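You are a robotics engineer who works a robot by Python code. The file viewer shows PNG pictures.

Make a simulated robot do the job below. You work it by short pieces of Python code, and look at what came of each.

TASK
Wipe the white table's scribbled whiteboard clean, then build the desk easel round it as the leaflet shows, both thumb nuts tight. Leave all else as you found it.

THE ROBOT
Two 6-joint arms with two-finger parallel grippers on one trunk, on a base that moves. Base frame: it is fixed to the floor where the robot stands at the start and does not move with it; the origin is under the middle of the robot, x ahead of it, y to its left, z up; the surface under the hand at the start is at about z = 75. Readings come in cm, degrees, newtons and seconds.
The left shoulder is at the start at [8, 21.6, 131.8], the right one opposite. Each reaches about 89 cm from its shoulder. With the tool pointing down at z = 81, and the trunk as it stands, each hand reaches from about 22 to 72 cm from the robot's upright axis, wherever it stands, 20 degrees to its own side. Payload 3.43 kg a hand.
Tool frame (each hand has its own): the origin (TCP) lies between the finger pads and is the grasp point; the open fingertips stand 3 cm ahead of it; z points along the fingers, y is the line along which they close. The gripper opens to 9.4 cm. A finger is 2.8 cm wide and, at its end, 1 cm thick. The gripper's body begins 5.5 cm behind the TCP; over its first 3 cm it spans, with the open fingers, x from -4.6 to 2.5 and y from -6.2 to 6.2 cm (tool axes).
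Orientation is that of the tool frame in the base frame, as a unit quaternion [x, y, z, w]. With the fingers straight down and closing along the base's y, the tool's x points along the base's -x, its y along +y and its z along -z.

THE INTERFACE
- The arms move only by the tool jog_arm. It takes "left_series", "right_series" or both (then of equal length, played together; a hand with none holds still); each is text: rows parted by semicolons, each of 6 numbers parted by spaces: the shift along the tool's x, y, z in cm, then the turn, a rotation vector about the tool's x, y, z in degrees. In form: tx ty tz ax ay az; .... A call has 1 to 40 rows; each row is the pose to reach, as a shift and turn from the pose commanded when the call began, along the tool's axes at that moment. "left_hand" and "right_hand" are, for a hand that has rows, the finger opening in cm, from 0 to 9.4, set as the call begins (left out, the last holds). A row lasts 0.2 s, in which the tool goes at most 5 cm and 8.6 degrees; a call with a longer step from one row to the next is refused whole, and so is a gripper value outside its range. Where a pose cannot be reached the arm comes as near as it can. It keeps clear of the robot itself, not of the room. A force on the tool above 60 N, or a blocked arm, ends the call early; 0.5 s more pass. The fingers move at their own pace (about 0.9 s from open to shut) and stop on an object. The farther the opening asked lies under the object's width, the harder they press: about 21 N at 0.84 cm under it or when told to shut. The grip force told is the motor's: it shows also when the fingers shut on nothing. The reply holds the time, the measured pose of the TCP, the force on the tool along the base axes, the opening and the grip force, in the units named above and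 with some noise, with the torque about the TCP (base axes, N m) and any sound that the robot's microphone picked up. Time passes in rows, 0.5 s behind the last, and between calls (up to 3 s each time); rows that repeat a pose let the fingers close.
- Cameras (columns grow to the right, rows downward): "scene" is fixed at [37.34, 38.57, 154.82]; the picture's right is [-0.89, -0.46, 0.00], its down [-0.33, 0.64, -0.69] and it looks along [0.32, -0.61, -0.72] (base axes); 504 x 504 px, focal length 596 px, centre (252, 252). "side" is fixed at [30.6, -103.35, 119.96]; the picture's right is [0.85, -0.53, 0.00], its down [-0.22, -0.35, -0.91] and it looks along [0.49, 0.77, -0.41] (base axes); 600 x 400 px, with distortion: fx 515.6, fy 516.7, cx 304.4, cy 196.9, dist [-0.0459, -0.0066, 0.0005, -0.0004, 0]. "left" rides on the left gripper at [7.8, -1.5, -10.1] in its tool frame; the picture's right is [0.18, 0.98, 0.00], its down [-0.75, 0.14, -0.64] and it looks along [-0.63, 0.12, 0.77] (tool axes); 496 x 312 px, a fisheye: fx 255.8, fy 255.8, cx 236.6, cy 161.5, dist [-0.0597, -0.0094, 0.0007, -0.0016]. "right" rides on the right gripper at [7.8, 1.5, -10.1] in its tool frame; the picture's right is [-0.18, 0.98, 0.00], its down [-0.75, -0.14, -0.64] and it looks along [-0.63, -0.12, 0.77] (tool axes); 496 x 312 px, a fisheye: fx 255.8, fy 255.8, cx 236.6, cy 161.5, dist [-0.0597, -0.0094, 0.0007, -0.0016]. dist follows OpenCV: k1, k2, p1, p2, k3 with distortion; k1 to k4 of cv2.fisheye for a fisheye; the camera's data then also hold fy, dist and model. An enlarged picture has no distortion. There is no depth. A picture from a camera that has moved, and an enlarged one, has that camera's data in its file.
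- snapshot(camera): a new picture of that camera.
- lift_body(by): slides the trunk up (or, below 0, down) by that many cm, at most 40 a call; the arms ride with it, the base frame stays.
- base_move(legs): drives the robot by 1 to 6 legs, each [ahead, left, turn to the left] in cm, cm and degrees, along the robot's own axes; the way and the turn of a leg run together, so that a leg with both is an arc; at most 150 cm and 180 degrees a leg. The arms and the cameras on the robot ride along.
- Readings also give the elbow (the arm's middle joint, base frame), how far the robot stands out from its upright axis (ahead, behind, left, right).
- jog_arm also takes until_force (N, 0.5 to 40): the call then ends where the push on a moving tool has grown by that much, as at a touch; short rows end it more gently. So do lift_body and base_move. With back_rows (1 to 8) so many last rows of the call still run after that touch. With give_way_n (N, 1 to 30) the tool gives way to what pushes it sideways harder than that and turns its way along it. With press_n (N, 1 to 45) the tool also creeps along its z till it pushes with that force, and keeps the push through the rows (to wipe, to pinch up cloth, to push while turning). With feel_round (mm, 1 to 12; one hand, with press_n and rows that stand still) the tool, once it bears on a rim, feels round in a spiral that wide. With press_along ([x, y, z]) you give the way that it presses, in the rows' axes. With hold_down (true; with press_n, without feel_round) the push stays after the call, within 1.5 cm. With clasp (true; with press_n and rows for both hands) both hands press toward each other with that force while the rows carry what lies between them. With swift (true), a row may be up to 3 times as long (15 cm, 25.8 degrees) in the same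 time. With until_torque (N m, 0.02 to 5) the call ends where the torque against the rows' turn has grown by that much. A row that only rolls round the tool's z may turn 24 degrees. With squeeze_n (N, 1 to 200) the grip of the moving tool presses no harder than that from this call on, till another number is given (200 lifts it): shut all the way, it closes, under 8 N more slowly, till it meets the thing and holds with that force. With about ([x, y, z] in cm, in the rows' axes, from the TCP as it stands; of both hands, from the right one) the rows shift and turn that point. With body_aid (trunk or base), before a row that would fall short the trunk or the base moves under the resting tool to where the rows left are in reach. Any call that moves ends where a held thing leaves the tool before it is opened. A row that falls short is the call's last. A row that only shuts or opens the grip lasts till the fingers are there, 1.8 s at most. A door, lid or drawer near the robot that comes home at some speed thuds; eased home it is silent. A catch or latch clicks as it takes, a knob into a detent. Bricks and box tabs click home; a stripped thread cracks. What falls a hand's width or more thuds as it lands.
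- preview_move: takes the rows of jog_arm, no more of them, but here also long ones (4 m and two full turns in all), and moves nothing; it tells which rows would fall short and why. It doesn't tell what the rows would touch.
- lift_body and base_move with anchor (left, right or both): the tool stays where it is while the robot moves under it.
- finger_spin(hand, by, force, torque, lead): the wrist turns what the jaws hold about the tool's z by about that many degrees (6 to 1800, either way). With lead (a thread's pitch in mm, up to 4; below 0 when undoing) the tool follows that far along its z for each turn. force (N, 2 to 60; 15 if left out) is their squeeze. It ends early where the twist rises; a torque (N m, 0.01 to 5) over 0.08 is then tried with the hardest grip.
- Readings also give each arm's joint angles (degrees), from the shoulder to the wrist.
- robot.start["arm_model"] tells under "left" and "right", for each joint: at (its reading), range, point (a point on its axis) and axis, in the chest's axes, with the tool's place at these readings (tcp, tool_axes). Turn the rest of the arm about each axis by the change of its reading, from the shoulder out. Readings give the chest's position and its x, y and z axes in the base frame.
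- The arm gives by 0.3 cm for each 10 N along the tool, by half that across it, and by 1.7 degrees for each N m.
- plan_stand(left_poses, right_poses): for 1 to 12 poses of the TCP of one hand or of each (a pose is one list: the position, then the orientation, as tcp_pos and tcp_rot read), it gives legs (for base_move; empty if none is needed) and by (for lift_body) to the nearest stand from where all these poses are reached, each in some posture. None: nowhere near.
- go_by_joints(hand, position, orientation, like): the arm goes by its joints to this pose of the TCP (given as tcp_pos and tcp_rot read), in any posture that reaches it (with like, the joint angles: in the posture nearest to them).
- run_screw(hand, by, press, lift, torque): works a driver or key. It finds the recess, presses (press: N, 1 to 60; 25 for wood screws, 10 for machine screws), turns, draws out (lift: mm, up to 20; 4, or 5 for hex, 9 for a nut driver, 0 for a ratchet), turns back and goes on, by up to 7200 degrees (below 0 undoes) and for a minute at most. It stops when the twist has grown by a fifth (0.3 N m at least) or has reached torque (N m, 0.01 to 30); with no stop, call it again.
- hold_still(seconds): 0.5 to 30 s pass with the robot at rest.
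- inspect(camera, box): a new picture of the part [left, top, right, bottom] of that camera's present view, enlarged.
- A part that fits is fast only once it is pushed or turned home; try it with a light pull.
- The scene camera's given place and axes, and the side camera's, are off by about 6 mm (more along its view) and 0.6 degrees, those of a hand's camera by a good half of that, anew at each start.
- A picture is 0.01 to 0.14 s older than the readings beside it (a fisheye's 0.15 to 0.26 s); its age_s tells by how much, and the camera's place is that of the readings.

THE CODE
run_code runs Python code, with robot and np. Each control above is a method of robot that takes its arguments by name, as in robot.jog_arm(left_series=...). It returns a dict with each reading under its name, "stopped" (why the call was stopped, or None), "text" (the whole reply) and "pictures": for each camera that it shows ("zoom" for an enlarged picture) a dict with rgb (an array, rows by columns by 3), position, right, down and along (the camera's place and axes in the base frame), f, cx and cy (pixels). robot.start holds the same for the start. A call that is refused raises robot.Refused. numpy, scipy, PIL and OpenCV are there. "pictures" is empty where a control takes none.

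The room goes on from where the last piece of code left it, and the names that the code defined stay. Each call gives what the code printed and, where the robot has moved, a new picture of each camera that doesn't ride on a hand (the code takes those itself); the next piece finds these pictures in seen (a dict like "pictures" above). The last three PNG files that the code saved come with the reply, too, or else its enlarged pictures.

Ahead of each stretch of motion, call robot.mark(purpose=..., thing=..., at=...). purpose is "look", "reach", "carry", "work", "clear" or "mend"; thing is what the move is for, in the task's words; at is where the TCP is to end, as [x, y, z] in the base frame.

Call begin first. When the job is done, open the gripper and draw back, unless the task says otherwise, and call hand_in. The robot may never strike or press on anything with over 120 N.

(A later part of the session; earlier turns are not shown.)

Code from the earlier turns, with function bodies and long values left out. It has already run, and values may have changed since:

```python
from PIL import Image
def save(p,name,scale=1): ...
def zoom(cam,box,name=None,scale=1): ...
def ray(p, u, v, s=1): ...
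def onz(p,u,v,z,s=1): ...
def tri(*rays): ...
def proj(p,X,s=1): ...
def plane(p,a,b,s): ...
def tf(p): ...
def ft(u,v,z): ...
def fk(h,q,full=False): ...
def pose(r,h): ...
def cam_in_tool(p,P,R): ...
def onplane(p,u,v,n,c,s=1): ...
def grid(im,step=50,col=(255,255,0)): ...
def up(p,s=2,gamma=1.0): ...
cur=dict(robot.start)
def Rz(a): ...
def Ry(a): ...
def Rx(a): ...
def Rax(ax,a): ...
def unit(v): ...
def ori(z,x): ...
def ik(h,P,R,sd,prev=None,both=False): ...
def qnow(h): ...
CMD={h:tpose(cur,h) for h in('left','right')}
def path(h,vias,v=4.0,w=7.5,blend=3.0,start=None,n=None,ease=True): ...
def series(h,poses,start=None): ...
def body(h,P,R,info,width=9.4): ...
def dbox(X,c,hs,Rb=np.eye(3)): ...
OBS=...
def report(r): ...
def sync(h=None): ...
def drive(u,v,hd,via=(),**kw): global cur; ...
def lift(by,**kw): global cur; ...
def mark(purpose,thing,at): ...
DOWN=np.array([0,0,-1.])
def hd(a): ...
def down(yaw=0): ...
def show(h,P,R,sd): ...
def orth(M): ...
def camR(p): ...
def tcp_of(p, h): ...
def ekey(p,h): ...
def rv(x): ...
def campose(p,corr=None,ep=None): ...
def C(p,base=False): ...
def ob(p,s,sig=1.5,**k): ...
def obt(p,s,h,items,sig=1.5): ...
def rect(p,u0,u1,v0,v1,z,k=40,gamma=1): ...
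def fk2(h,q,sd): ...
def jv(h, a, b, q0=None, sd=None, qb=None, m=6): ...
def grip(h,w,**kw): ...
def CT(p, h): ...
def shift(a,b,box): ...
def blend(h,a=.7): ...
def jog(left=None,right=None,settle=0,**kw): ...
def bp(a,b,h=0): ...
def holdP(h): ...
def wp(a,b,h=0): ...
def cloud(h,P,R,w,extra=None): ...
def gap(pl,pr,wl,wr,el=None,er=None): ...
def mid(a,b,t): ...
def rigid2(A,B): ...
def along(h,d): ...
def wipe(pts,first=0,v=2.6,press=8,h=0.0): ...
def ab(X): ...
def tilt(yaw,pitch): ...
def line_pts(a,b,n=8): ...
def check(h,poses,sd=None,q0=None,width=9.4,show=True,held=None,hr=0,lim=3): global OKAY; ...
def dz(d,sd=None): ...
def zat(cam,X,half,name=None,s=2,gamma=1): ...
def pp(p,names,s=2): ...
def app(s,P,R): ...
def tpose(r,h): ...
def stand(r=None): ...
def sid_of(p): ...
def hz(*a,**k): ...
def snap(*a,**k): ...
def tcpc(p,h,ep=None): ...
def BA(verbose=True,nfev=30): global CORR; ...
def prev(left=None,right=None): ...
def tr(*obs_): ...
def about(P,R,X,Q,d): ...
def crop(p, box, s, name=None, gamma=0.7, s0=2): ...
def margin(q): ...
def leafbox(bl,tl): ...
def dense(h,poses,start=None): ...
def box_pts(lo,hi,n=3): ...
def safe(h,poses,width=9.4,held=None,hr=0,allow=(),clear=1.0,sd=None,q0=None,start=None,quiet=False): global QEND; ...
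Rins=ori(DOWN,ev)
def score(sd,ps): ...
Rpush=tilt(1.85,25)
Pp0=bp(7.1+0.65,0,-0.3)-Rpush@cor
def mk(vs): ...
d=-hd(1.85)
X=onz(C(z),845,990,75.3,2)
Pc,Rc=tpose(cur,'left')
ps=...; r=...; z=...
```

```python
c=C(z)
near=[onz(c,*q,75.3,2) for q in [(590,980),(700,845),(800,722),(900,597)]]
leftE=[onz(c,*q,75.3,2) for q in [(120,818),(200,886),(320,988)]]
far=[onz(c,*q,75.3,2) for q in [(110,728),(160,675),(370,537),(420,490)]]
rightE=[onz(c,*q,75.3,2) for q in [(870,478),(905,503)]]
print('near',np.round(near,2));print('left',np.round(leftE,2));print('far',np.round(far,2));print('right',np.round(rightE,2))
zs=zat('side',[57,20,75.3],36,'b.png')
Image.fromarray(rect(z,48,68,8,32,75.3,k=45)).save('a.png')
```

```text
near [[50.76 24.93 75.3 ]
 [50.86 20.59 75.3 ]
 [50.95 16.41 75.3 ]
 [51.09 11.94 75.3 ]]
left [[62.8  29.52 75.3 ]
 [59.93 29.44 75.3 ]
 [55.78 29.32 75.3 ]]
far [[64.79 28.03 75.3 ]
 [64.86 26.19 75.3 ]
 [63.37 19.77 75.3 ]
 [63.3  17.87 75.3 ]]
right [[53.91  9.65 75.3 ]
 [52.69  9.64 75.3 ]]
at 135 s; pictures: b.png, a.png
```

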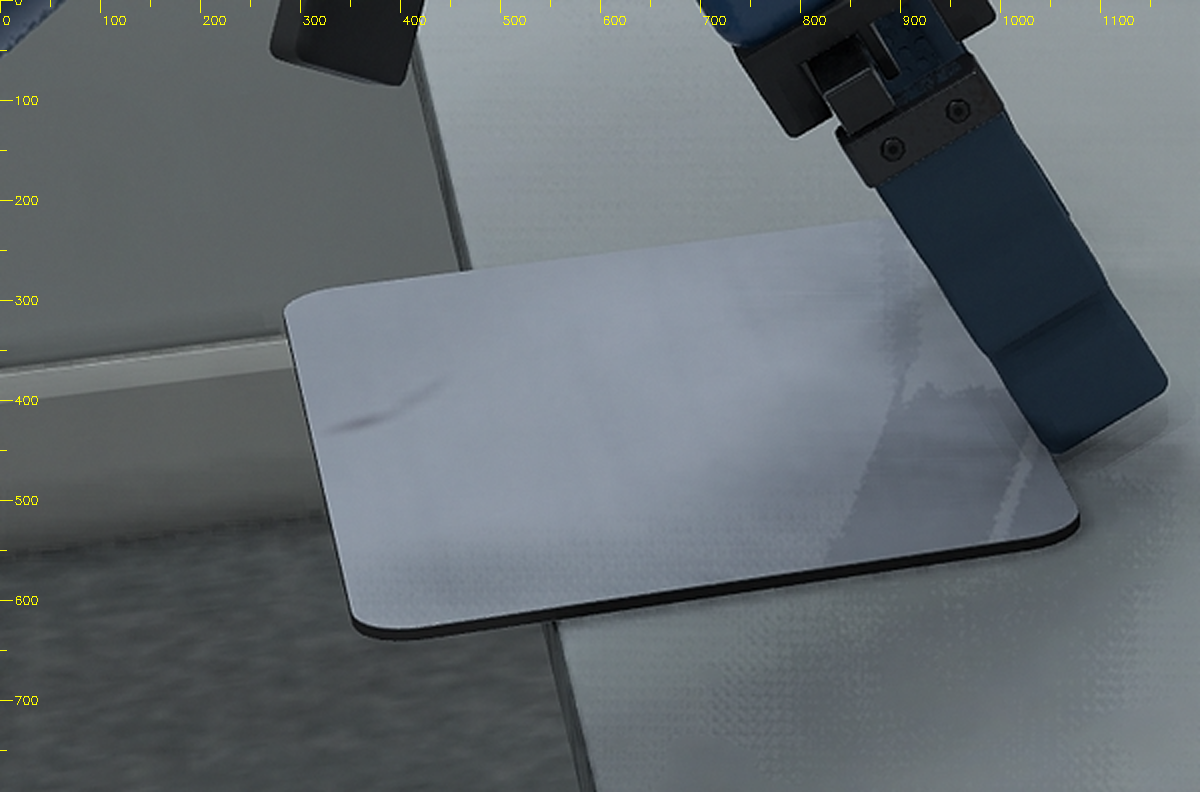

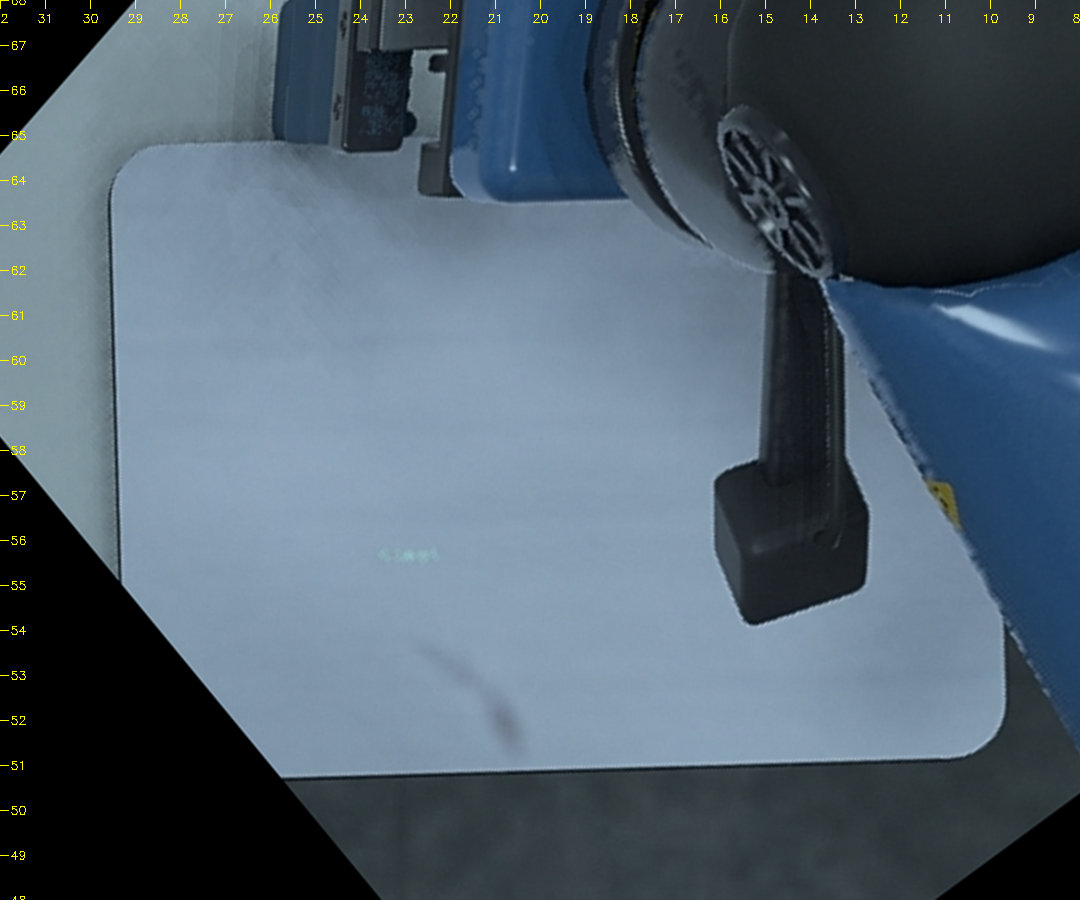

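```python
byaw=1.5
NE=np.array([50.88,19.42,75.15])
Rpin=ori(hd(byaw),-hd(byaw+90))
OBS['board']=(NE+hd(byaw)*7.1,np.array([7.1,9.8,0.15]),Rz(byaw))
P0,R0=CMD['left'];P0=np.array(P0)
M=lambda t: mid((P0,R0),(P0,Rpin),t)[1]
Ppre=NE-hd(byaw)*5.0+[0,0,0.15]
vs=[(P0+[0.4,0,3.5],R0),((58,19.8,85),M(.35)),((47,19.4,82),M(.8)),(Ppre+[-1.0,0,0.5],Rpin),(Ppre,Rpin)]
ps=path('left',vs,blend=2.5)
print(safe('left',ps[1:],width=9.4,start=ps[0],clear=0.5));print(safe('left',ps[2:],width=3,start=ps[1]));prev(left=ps+[(NE,Rpin)]*0)
print([np.round(p_,1) for p_,_ in ps])
prev(left=ps+path('left',[(NE,Rpin)],start=ps[-1]))
```

```text
left OK rows 16 margin 9.6 reach 12.8 qmin [ 53.  -3.  84.  17. -98. -36.] qmax [ 91.  27. 102.  92. -78.  -4.] qend [ 90.  -3.  84.  92. -78.  -9.] 
   near {('fing', 'table'): (1.8, 0), ('fing', 'board'): (0.9, 10)}  
True
left OK rows 15 margin 9.6 reach 12.8 qmin [ 55.  -3.  84.  21. -98. -32.] qmax [ 91.  26. 102.  92. -78.  -4.] qend [ 90.  -3.  84.  92. -78.  -9.] 
   near {('fing', 'board'): (2.3, 12)}  
True
preview: every row is in reach
[array([65.2, 20.1, 79.3]), array([64.7, 20.1, 82. ]), array([63.3, 20. , 82.7]), array([61.8, 20. , 83.4]), array([60.4, 19.9, 84. ]), array([58.9, 19.8, 84.6]), array([57.3, 19.8, 84.7]), array([55.7, 19.7, 84.4]), array([54. , 19.7, 83.9]), array([52.3, 19.6, 83.4]), array([50.6, 19.5, 83. ]), array([49. , 19.5, 82.5]), array([47.4, 19.4, 81.9]), array([46.4, 19.4, 80.2]), array([45.7, 19.3, 78.1]), array([45.4, 19.3, 76.2]), array([45.9, 19.3, 75.3])]
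preview: every row is in reach
at 135 s; pictures: scene, side
```

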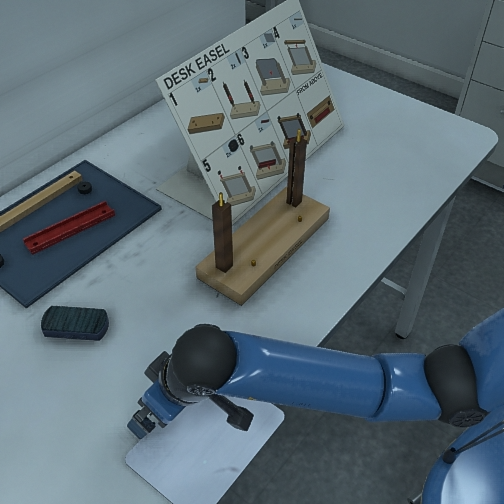

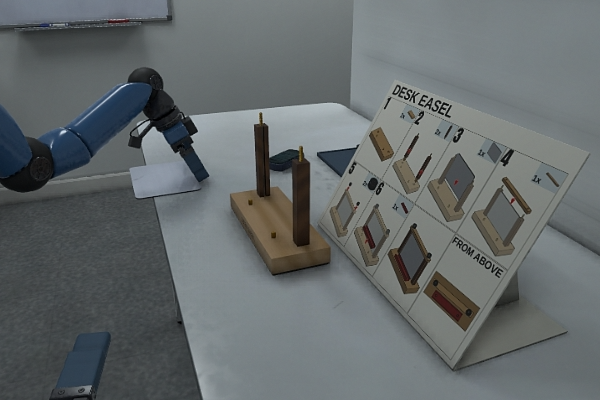

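```python
Pg=NE+[0,0,0.12]
vs=[(P0+[0.4,0,3.5],R0),((58,19.8,85.3),M(.35)),((47,19.4,82.3),M(.8)),(Ppre+[-1.5,0,0.3],Rpin),(Ppre+[0.5,0,0],Rpin)]
ps=path('left',vs,blend=2.0);ps+=path('left',[(Pg,Rpin)],start=ps[-1],v=2)
if safe('left',ps[2:],width=3,start=ps[1],clear=0.8,allow=()) and prev(left=ps):
    mark('reach','whiteboard',Pg)
    r=jog(left=ps,lw=3.0,settle=2)
    p=snap('left','c.png')
    zs=zat('side',[53,20,75.3],33,'b.png')
    zl=hz('left',[160,50,340,200],'a.png')
```

```text
left OK rows 20 margin 9.5 reach 12.0 qmin [ 55.  -3.  81.  21. -98. -32.] qmax [ 91.  26. 102.  93. -69.  -4.] qend [ 82.  -0.  81.  93. -69. -10.] 
   near {('fing', 'board'): (1.2, 16), ('fing', 'table'): (0.8, 19)}  
preview: every row is in reach
t 139.6 stopped: None
  left P [51.   19.52 75.28] err [0.12 0.1  0.01] [-0.1  0.  -0. ] F [-0.7 -1.  -0.8] T [ 0.   -0.01  0.02] w 2.99 g 0.0 q [ 82.  -0.  81.  93. -70.  -9.]
  right P [ 45.26 -56.78  84.45] err [0.01 0.02 0.01] [0. 0. 0.] F [-0.1  0.7  0.1] T [-0.03 -0.02 -0.03] w 9.4 g 0.0 q [  24.    2.   95.   93. -114.    8.]
  stand [  7.12 -33.   -11.   120.15] {'left_mean force': [-0.36, 0.03, -0.19], 'right_mean force': [0.03, -0.34, -0.08], "left joints allow a turn about the tool's z of": [160.0, -180.0]}
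at 140 s; pictures: scene, side, c.png, b.png, a.png
```

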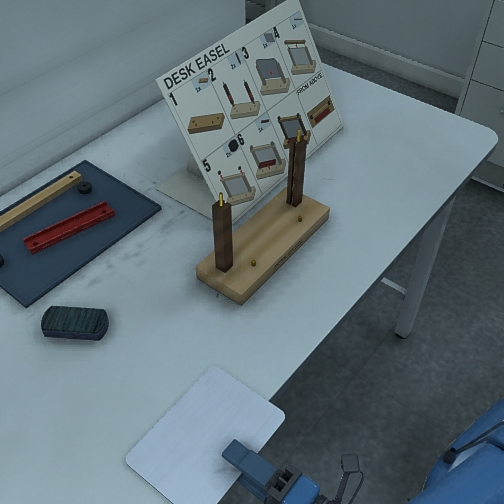

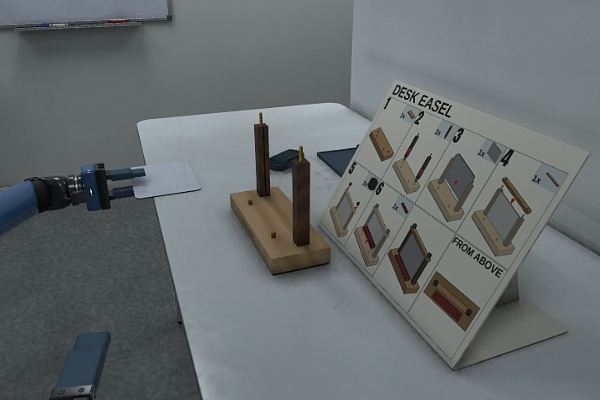

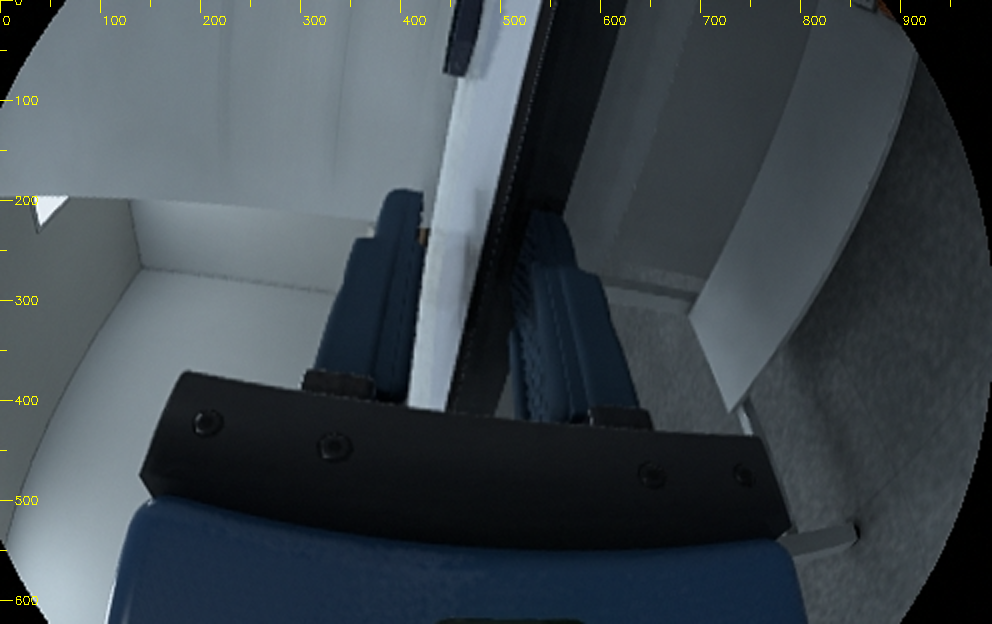

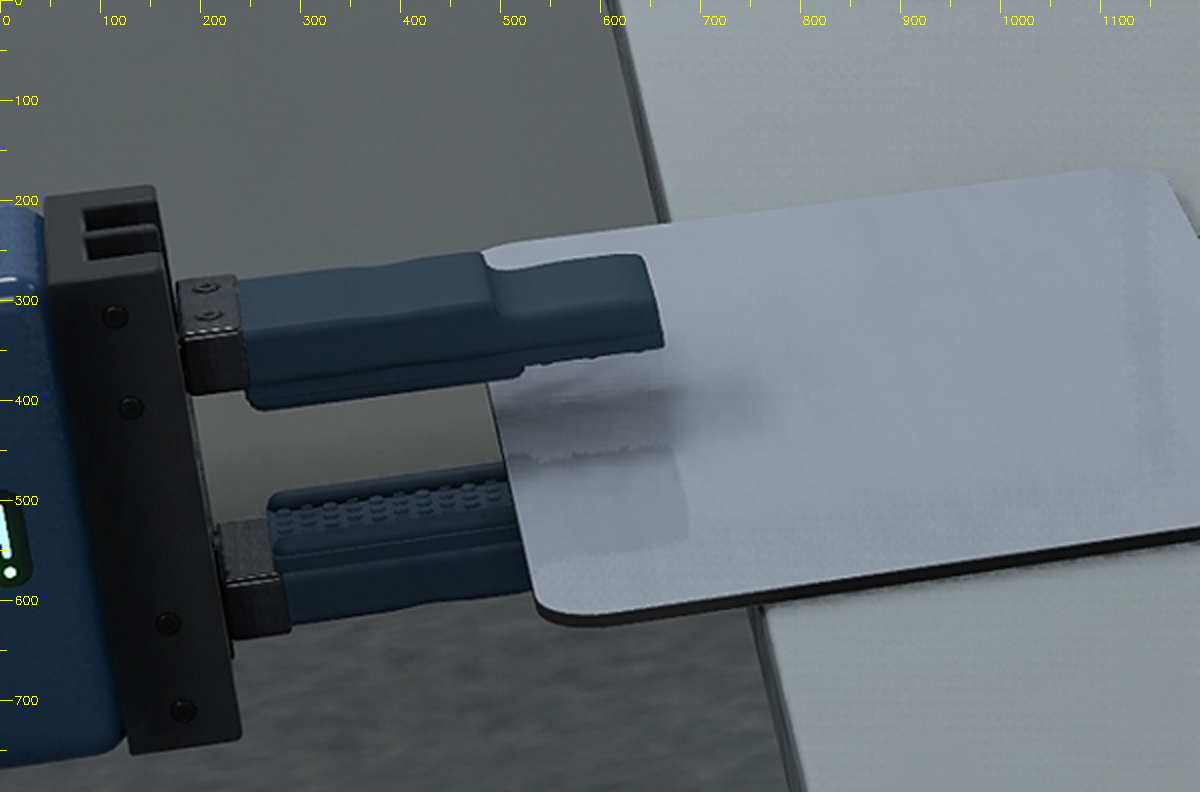

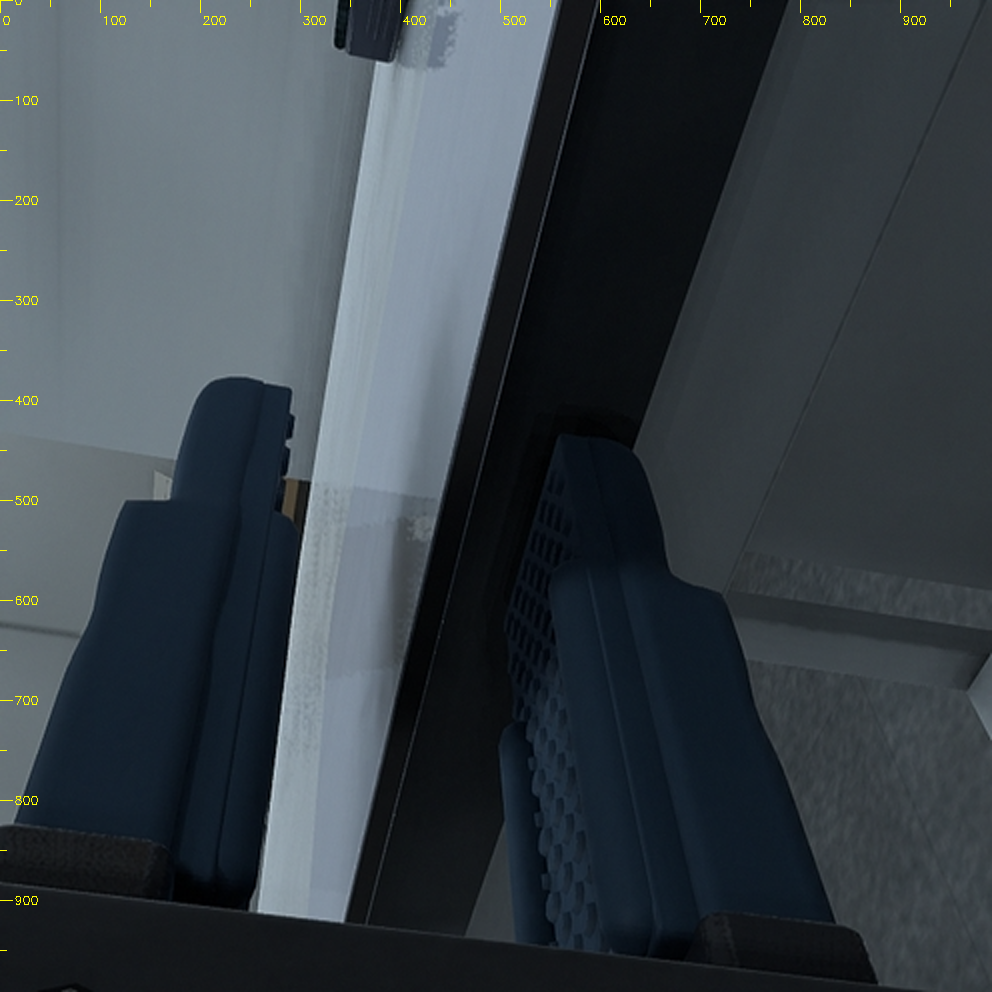

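```python
ct=CT(zl,'left')
for q in [(560,0),(460,430),(345,922),(598,0),(490,430),(367,925)]:
    print(q,onplane(ct,q[0],q[1],np.array([0,0,-0.1]),np.array([0,0,1.]),2).round(2))
for q in [(290,388),(560,436)]:
    print(q,onplane(ct,q[0],q[1],np.array([0,0,3]),np.array([0,0,1.]),2).round(2))
```

```text
(560, 0) [  6.18   0.02 -10.  ]
(460, 430) [  2.7    0.01 -10.  ]
(345, 922) [ -4.25  -0.   -10.  ]
(598, 0) [  6.23   0.29 -10.  ]
(490, 430) [  2.75   0.28 -10.  ]
(367, 925) [ -4.26   0.28 -10.  ]
(290, 388) [ 2.83 -1.55  0.33]
(560, 436) [2.81 0.92 0.33]
at 140 s; pictures: none, as the robot has not moved
```

```python
for q in [(560,0),(460,430),(345,922),(598,0),(490,430),(367,925)]:
    print(q,onplane(ct,q[0],q[1],[0,0,1],-0.1,2).round(2))
for q in [(290,388),(560,436)]:
    print(q,onplane(ct,q[0],q[1],[0,0,1],3,2).round(2))
```

```text
(560, 0) [ 6.2  0.  -0.1]
(460, 430) [ 2.75 -0.   -0.1 ]
(345, 922) [-4.13 -0.02 -0.1 ]
(598, 0) [ 6.25  0.27 -0.1 ]
(490, 430) [ 2.8   0.26 -0.1 ]
(367, 925) [-4.14  0.26 -0.1 ]
(290, 388) [ 1.37 -1.59  3.  ]
(560, 436) [1.34 1.61 3.  ]
at 140 s; pictures: none, as the robot has not moved
```

```python
r=jog(left=[CMD['left']],lw=0,squeeze_n=200)
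print(r['text'][:600])
sd=stand().copy()
for cz in (140,145,150):
    sd[3]=cz
    for zz in (111.5,107.5,92.6):
        sols,info=ik('left',np.array([75.77,-14.66,zz]),Rins,sd,both=True)
        print(cz,zz,[ (q.round(),round(margin(q),1)) for q in sols],round(info['reach'],1))
```

```text
t 140.3 stopped: None
  left P [51.01 19.52 75.24] err [ 0.05  0.02 -0.04] [-0.  0. -0.] F [-0.   0.2 -0.2] T [ 0.02 -0.03  0.03] w 0.68 g 21.1 q [ 82.  -0.  81.  93. -70.  -9.]
  right P [ 45.26 -56.77  84.45] err [0.01 0.02 0.  ] [0. 0. 0.] F [-0.8 -0.7 -0.7] T [ 0.02  0.   -0.02] w 9.4 g 0.0 q [  23.    2.   95.   93. -114.    8.]
  stand [  7.13 -32.99 -11.   120.15] {'left_mean force': [0.1, -0.21, -0.02], 'right_mean force': [-0.11, -0.24, 0.22], "left joints allow a turn about the tool's z of": [160.0, -180.0]}
time: 140.3
left_tcp_pos: [54.0, 8.2, 75.24]
left_tcp_rot: [-0.451, 0.545, -0.545, 0.45]
left_ft_force: [0.0, 0.2, -0.2]
left_mean force: [0.1, -0.21, -0.02]
left_torque: [0.01, -0.03, 0.03]
left_width: 0.68
left_grip_force: 21.1
left_joint angles: [82.0, -0.3, 0.0, 81.3, 93.2, -69.5, -9.4]
left_elbow: [18.05, -14.31, 83.99]
right_tcp_pos: [32.13, -65.11, 84.45]
right_tcp_rot: [0.145, 0.694, 0.691, 0.142]
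right_ft_force: [-0.9, -0.5, -0.7]
right_mean force: [-0.11, -0.24, 0.22]
right_torque: [0.02, 0.0, -0.02]
right_width: 9.4
right_grip_force: 0.0
right_joint angles: [23.4, 2.5, 0.0, 94.8, 93
140 111.5 [(array([  10.,   45.,   79.,    0., -124.,  -87.]), -9.3), (array([  10.,   45.,   79., -180.,  124.,   93.]), -16.0)] 11.1
140 107.5 [(array([  10.,   42.,   77.,    0., -119.,  -87.]), -4.2), (array([  10.,   42.,   77., -180.,  119.,   93.]), -16.0)] 10.4
140 92.6 [(array([ 10.,  37.,  59.,   0., -96., -87.]), 18.7), (array([  10.,   37.,   59., -180.,   96.,   93.]), -16.0)] 5.6
145 111.5 [(array([  10.,   42.,   76.,    0., -118.,  -87.]), -2.8), (array([  10.,   42.,   76., -180.,  118.,   93.]), -16.0)] 10.2
145 107.5 [(array([  10.,   40.,   73.,    0., -112.,  -87.]), 2.8), (array([  10.,   40.,   73., -180.,  112.,   93.]), -16.0)] 9.2
145 92.6 [(array([ 10.,  38.,  48.,   0., -86., -87.]), 28.5), (array([  10.,   38.,   48., -180.,   86.,   93.]), -16.0)] 3.3
150 111.5 [(array([  10.,   39.,   72.,    0., -111.,  -87.]), 4.2), (array([  10.,   39.,   72., -180.,  111.,   93.]), -16.0)] 8.9
150 107.5 [(array([  10.,   38.,   67.,    0., -105.,  -87.]), 10.4), (array([  10.,   38.,   67., -180.,  105.,   93.]), -16.0)] 7.6
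150 92.6 [(array([ 10.,  43.,  29.,   0., -73., -87.]), 27.3), (array([  10.,   43.,   29., -180.,   73.,   93.]), -16.0)] 0.7
at 140 s; pictures: scene, side
```

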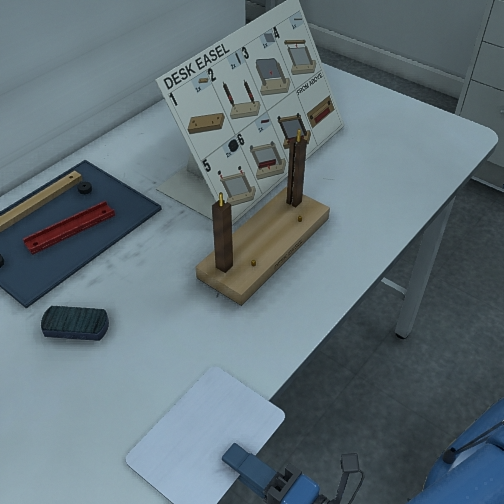

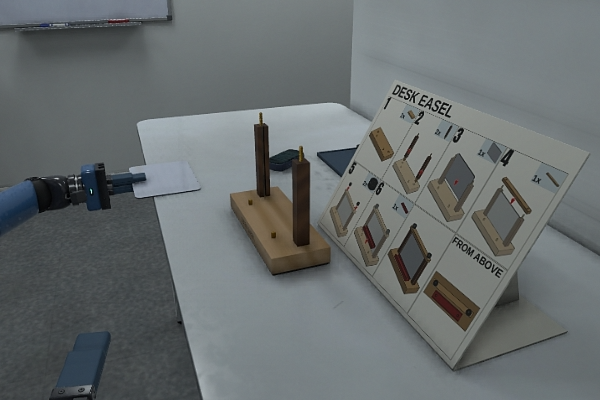

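```python
zs=zat('side',[53,20,75.3],33,'b.png')
zl=hz('left',[160,50,340,200],'a.png')
r=robot.snapshot(camera='left');print(r['text'])
```

```text
taken
at 140 s; pictures: b.png, a.png
```

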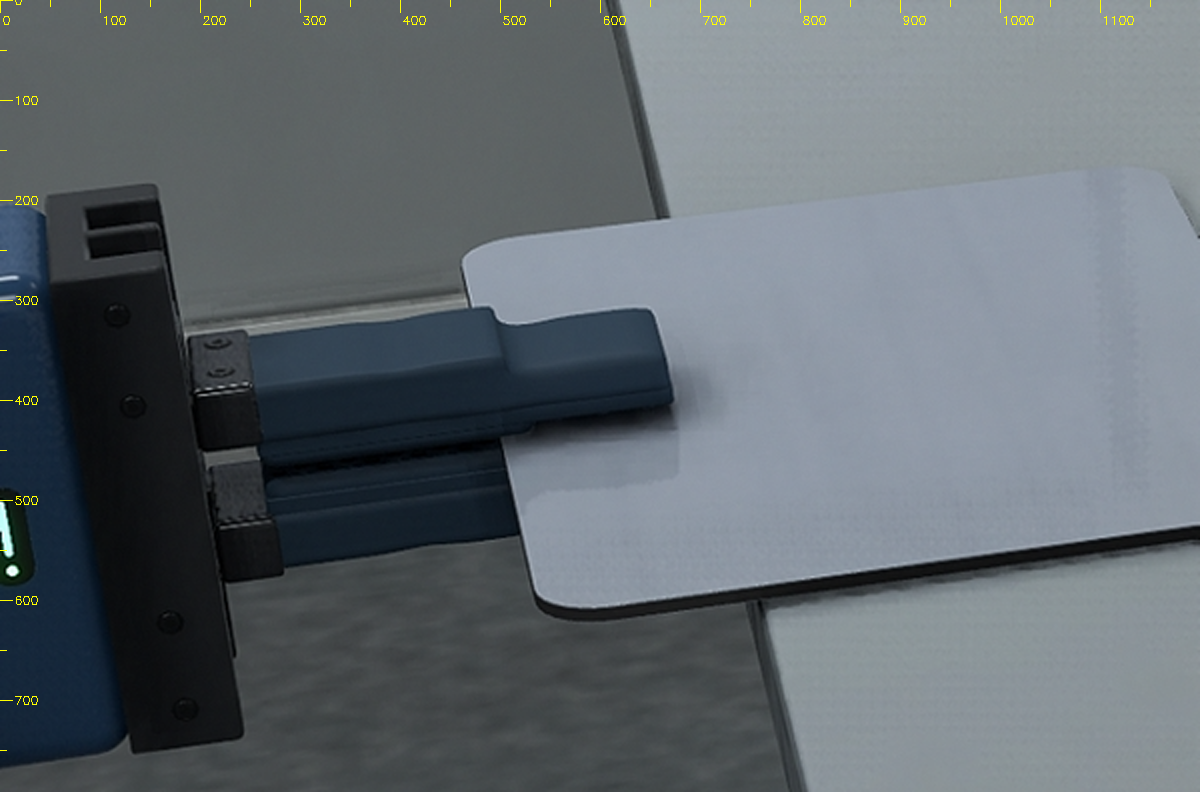

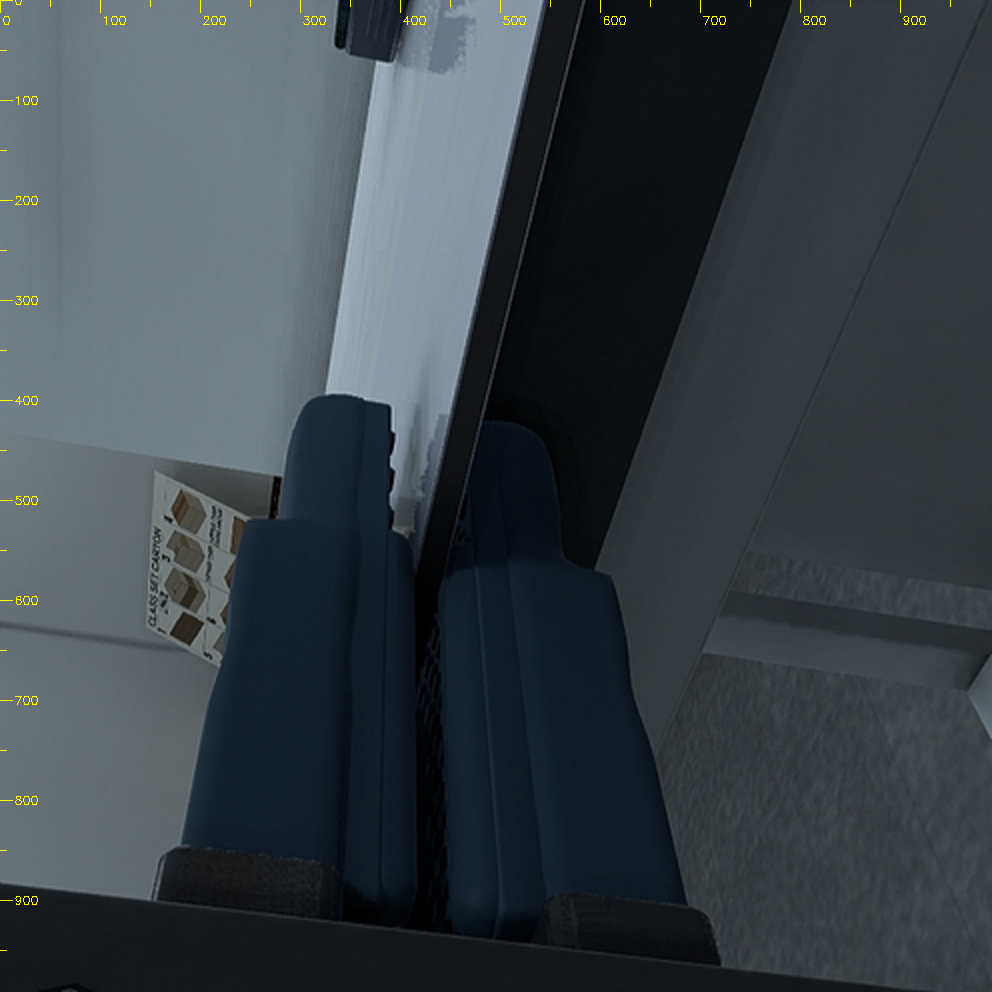

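```python
OBS.pop('board',None)
Phov=np.array([75.77,-14.66,108.6])
mark('carry','whiteboard',[75.77,-14.66,92.6])
r=lift(29.5)
print(r['text'][:420])
zl=hz('left',[160,0,340,200],'a.png')
p=snap('side');X=np.array(CMD['left'][0])+[7,0,0]
zs=zat('side',X,45,'b.png')
```

```text
t 144.5 stopped: None
  left P [ 51.09  19.45 104.71] err [0. 0. 0.] [0. 0. 0.] F [ 0.1  0.  -0.3] T [0.01 0.04 0.02] w 0.68 g 20.9 q [ 82.  -0.  82.  93. -70.  -9.]
  right P [ 45.49 -56.8  113.94] err [0. 0. 0.] [0. 0. 0.] F [-0.4  0.7  0.3] T [-0.06  0.04 -0.04] w 9.4 g 0.0 q [  23.    2.   95.   93. -114.    8.]
  stand [  7.21 -32.95 -11.   149.62] {}
time: 144.5
left_tcp_pos: [54.06, 8.12, 104.71]
left_tcp_rot: [-0.451, 0.546, -0.545, 0.448]
left_ft_force: [0.1, 0.0, -0.3]
left_torque: [0.02, 0.04, 0.02]
left_width: 0.68
left_grip_force: 20.9
left_joint angles: [82.0, -0.4, 0.0, 81.6, 93.0, -69.5, -9.1]
left_elbow: [17.82, -14.12, 113.37]
right_tcp_pos: [32.34, -65.19, 113.94]
right_tcp_rot: [0.145, 0.694, 0.691, 0.142]
right_ft_force: [-0.2, 0.8, 0.3]
right_torq
at 144 s; pictures: scene, side, a.png, b.png
```

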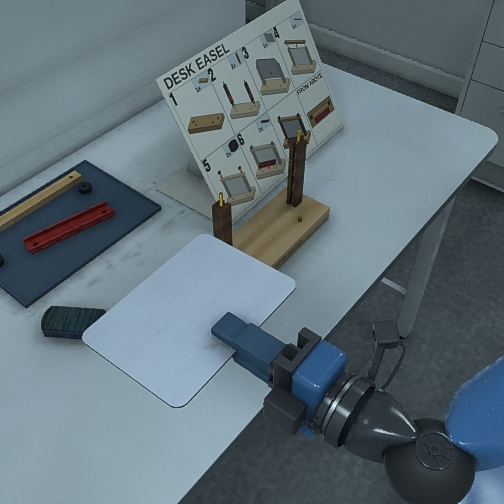

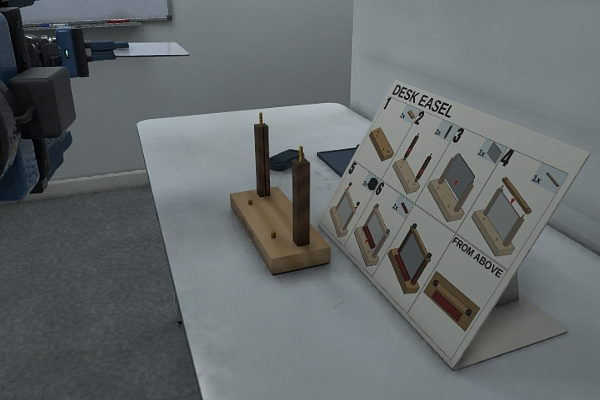

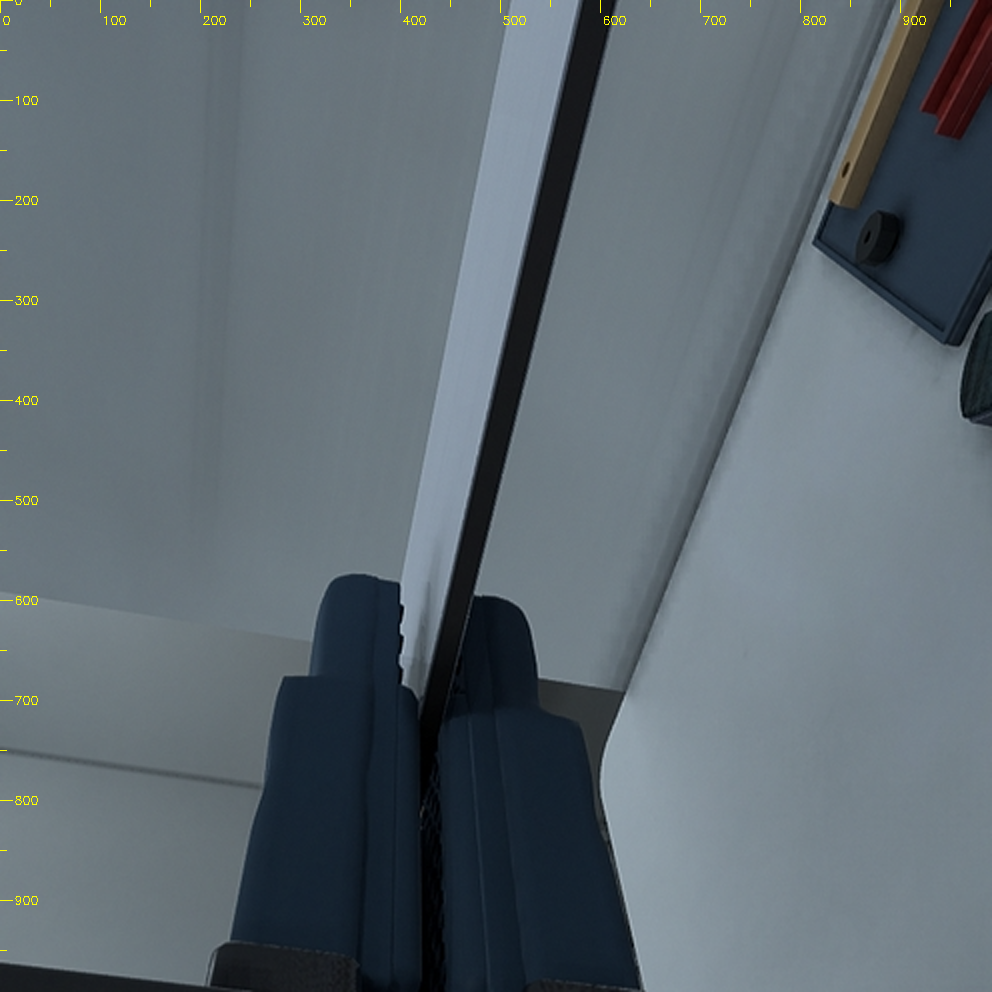

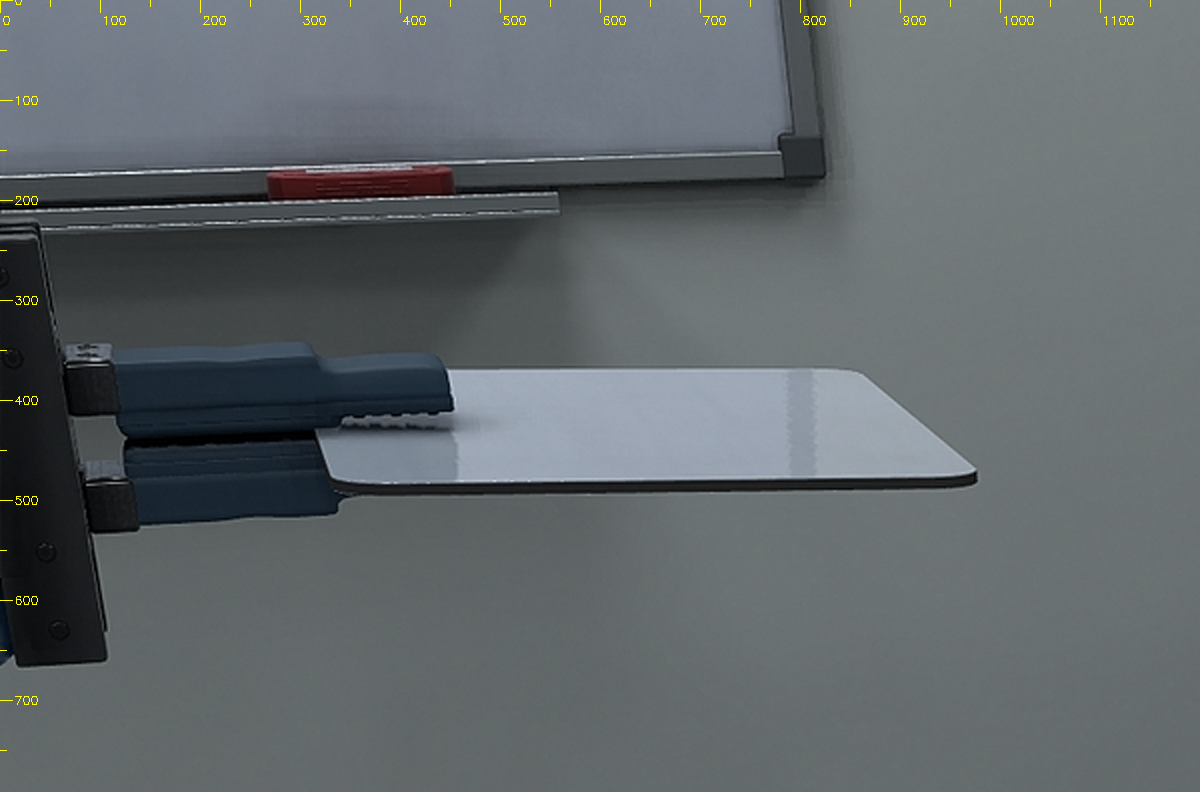

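```python
BH=box_pts([-9.8,-0.15,-0.1],[9.8,0.6,14.1])
print(BH.shape)
BH=np.array([[x,y,z_] for x in np.linspace(-9.8,9.8,21) for y in (-0.15,0.6) for z_ in (-0.1,4,8,11,14.1)])
Phov=np.array([75.77,-14.66,110.3])
P0,R0=CMD['left']
vs=jv('left',CMD['left'],(Phov+[-1.5,0,0.6],Rins),m=6)
for v_ in vs: print(np.round(v_[0],1),np.round(v_[1][:,2],2),np.round(v_[1][:,0],2))
ps=path('left',vs+[(Phov,Rins)],v=3.5,w=6.5)
safe('left',ps,width=0.7,held=BH);prev(left=ps)
low=[(BH@R_.T+P_)[:,2].min() for P_,R_ in ps];print(np.round(low,1))
```

```text
(45, 3)
[ 58.3  13.4 103.7] [ 0.92 -0.31 -0.22] [-0.37 -0.86 -0.36]
[ 63.4   7.2 102.6] [ 0.72 -0.52 -0.46] [-0.69 -0.45 -0.57]
[ 67.1   1.6 102.4] [ 0.46 -0.56 -0.68] [-0.79  0.09 -0.61]
[ 70.   -3.5 103.5] [ 0.23 -0.46 -0.86] [-0.66  0.58 -0.48]
[ 72.5  -8.7 106.3] [ 0.07 -0.25 -0.97] [-0.37  0.89 -0.26]
[ 74.3 -14.7 110.9] [ 0.  0. -1.] [-0.03  1.    0.  ]
left NOT OK rows 30 margin 4.0 reach 8.7 qmin [  10.   -0.   71.    0. -111.  -87.] qmax [ 81.  39.  81.  93. -70. -10.] qend [  10.   39.   71.    0. -110.  -87.] 
   near {('held', 'postL'): (0.6, 15), ('held', 'studL'): (-0.2, 14), ('held', 'studR'): (1.1, 29)} BAD {('held', 'postL'): (0.6, 15), ('held', 'studL'): (-0.2, 14)}
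preview: every row is in reach
[103.7 102.5 101.   99.6  98.1  96.6  95.2  93.9  92.7  91.4  90.3  89.4  88.5  87.8  87.1  86.6  86.4  86.3  86.3  86.4  86.8  87.4  88.2  89.1  90.2  91.6
  93.2  94.9  96.1  96.2]
at 144 s; pictures: scene, side
```

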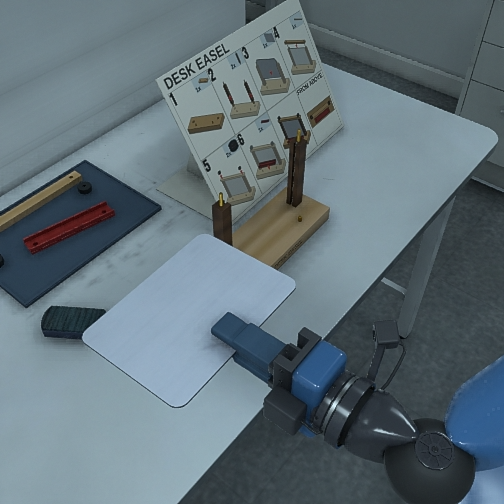

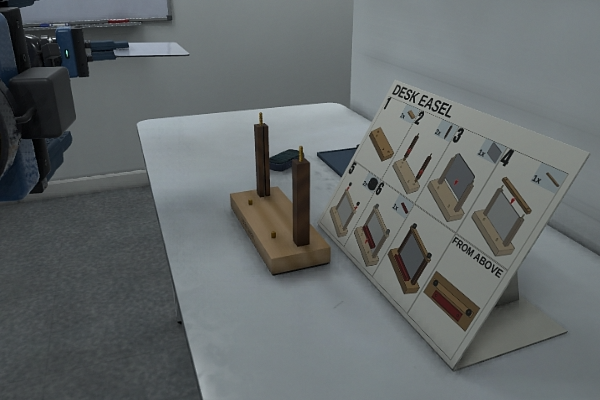

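```python
vs2=[]
for P_,R_ in vs:
    lo=(BH@R_.T+P_)[:,2].min();vs2.append((P_+[0,0,max(0,97.6-lo)],R_))
for v_ in vs2: print(np.round(v_[0],1))
ps=path('left',vs2+[(Phov,Rins)],v=3.5,w=6.5)
ok=safe('left',ps,width=0.7,held=BH,clear=0.9);prev(left=ps)
low=[(BH@R_.T+P_)[:,2].min() for P_,R_ in ps];print(np.round(low,1))
```

```text
[ 58.3  13.4 104.8]
[ 63.4   7.2 110.1]
[ 67.1   1.6 113.5]
[ 70.   -3.5 114.6]
[ 72.5  -8.7 113.8]
[ 74.3 -14.7 111.7]
left NOT OK rows 30 margin -1.3 reach 8.7 qmin [  10.   -0.   71.   -0. -116.  -87.] qmax [ 81.  39.  95.  93. -70. -10.] qend [  10.   39.   71.   -0. -110.  -87.] 
   near {('held', 'studL'): (1.1, 29), ('held', 'studR'): (1.1, 29)}  
preview: left hand would fall short: row 24, 25, 26 (row 24: joint 5 at its end (1 is at the shoulder); short by 1.2 cm and 7.0 degrees; another posture of the arm reaches the last pose; with body_aid the robot looks for a place from which the rows are in reach)
[103.8 102.7 101.5 100.2  99.   98.   97.6  97.5  97.5  97.5  97.5  97.5  97.4  97.4  97.4  97.5  97.4  97.4  97.4  97.4  97.5  97.4  97.4  97.4  97.5  97.5
  97.5  97.5  96.8  96.2]
at 144 s; pictures: scene, side
```

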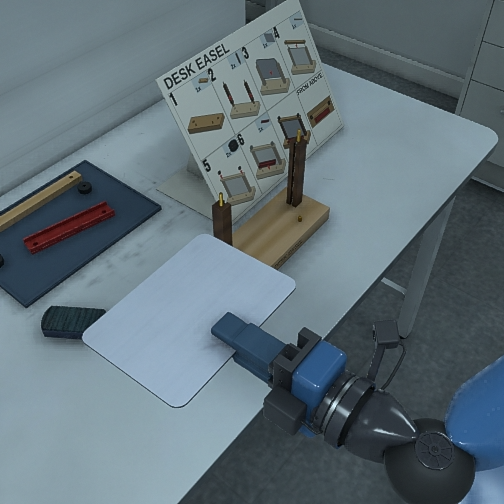

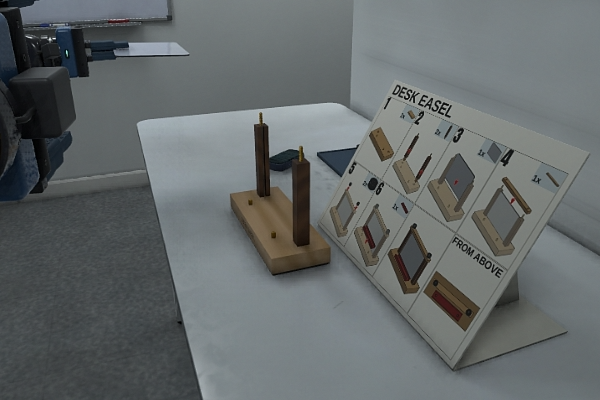

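```python
vs3=[]
for (P_,R_),lean,du in zip(vs,(0,4,9,12,11,4),(0,-1,-1.5,-1.5,-1.5,0)):
    R2=Ry(-lean)@R_;P2=P_+[du,0,0]
    lo=(BH@R2.T+P2)[:,2].min();vs3.append((P2+[0,0,max(0,97.5-lo)],R2))
for v_ in vs3: print(np.round(v_[0],1),np.round(v_[1][:,2],2))
ps=path('left',vs3+[(Phov,Rins)],v=3.5,w=6.5)
ok=safe('left',ps,width=0.7,held=BH,clear=0.9) and prev(left=ps)
low=[(BH@R_.T+P_)[:,2].min() for P_,R_ in ps];print(np.round(low,1),ok)
```

```text
[ 58.3  13.4 104.7] [ 0.92 -0.31 -0.22]
[ 62.4   7.2 109.8] [ 0.75 -0.52 -0.41]
[ 65.6   1.6 113.3] [ 0.57 -0.56 -0.6 ]
[ 68.5  -3.5 114.7] [ 0.4  -0.46 -0.79]
[ 71.   -8.7 113.9] [ 0.25 -0.25 -0.93]
[ 74.3 -14.7 111.6] [ 0.07  0.   -1.  ]
left OK rows 31 margin 3.2 reach 8.7 qmin [  10.   -0.   71.   -0. -112.  -87.] qmax [ 81.  39. 101.  93. -70. -10.] qend [  10.   39.   71.   -0. -110.  -87.] 
   near {('held', 'studL'): (1.1, 30), ('held', 'studR'): (1.1, 30)}  
preview: every row is in reach
[103.8 102.7 101.5 100.2  99.   98.   97.5  97.4  97.4  97.4  97.4  97.4  97.3  97.3  97.3  97.4  97.3  97.2  97.2  97.3  97.4  97.3  97.2  97.3  97.4  97.4
  97.3  97.3  97.3  96.6  96.2] True
at 144 s; pictures: scene, side
```

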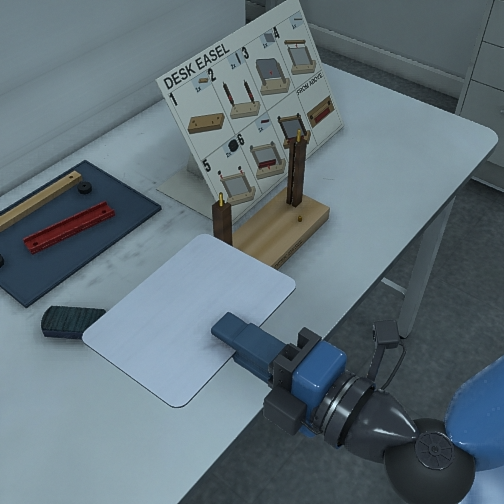

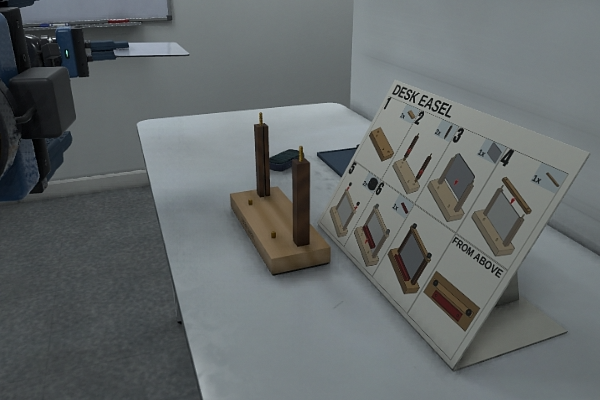

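```python
if ok:
    mark('carry','whiteboard',[75.77,-14.66,92.6])
    r=jog(left=ps,settle=2)
    a1=zat('scene',[75.8,-14.7,98],100,'a.png')
    b1=zat('side',[75.8,-14.7,98],60,'b.png')
    p=snap('left','c.png')
```

```text
t 151.3 stopped: None
  left P [ 75.96 -14.6  110.53] err [0.19 0.06 0.23] [-0.1 -0.2 -0.1] F [ 0.4 -0.2 -1.1] T [ 0.   -0.01 -0.04] w 0.68 g 21.1 q [  10.   39.   72.    0. -110.  -87.]
  right P [ 45.41 -56.86 113.98] err [-0.08 -0.06  0.04] [0. 0. 0.] F [ 0.2  0.9 -0.1] T [ 0.01 -0.03  0.  ] w 9.4 g 0.0 q [  24.    2.   95.   93. -114.    8.]
  stand [  7.24 -32.97 -11.   149.67] {'left_mean force': [0.26, -0.26, -0.88], 'right_mean force': [0.29, 0.03, 0.21], "left joints allow a turn about the tool's z of": [80.0, -260.0]}
at 151 s; pictures: scene, side, a.png, b.png, c.png
```

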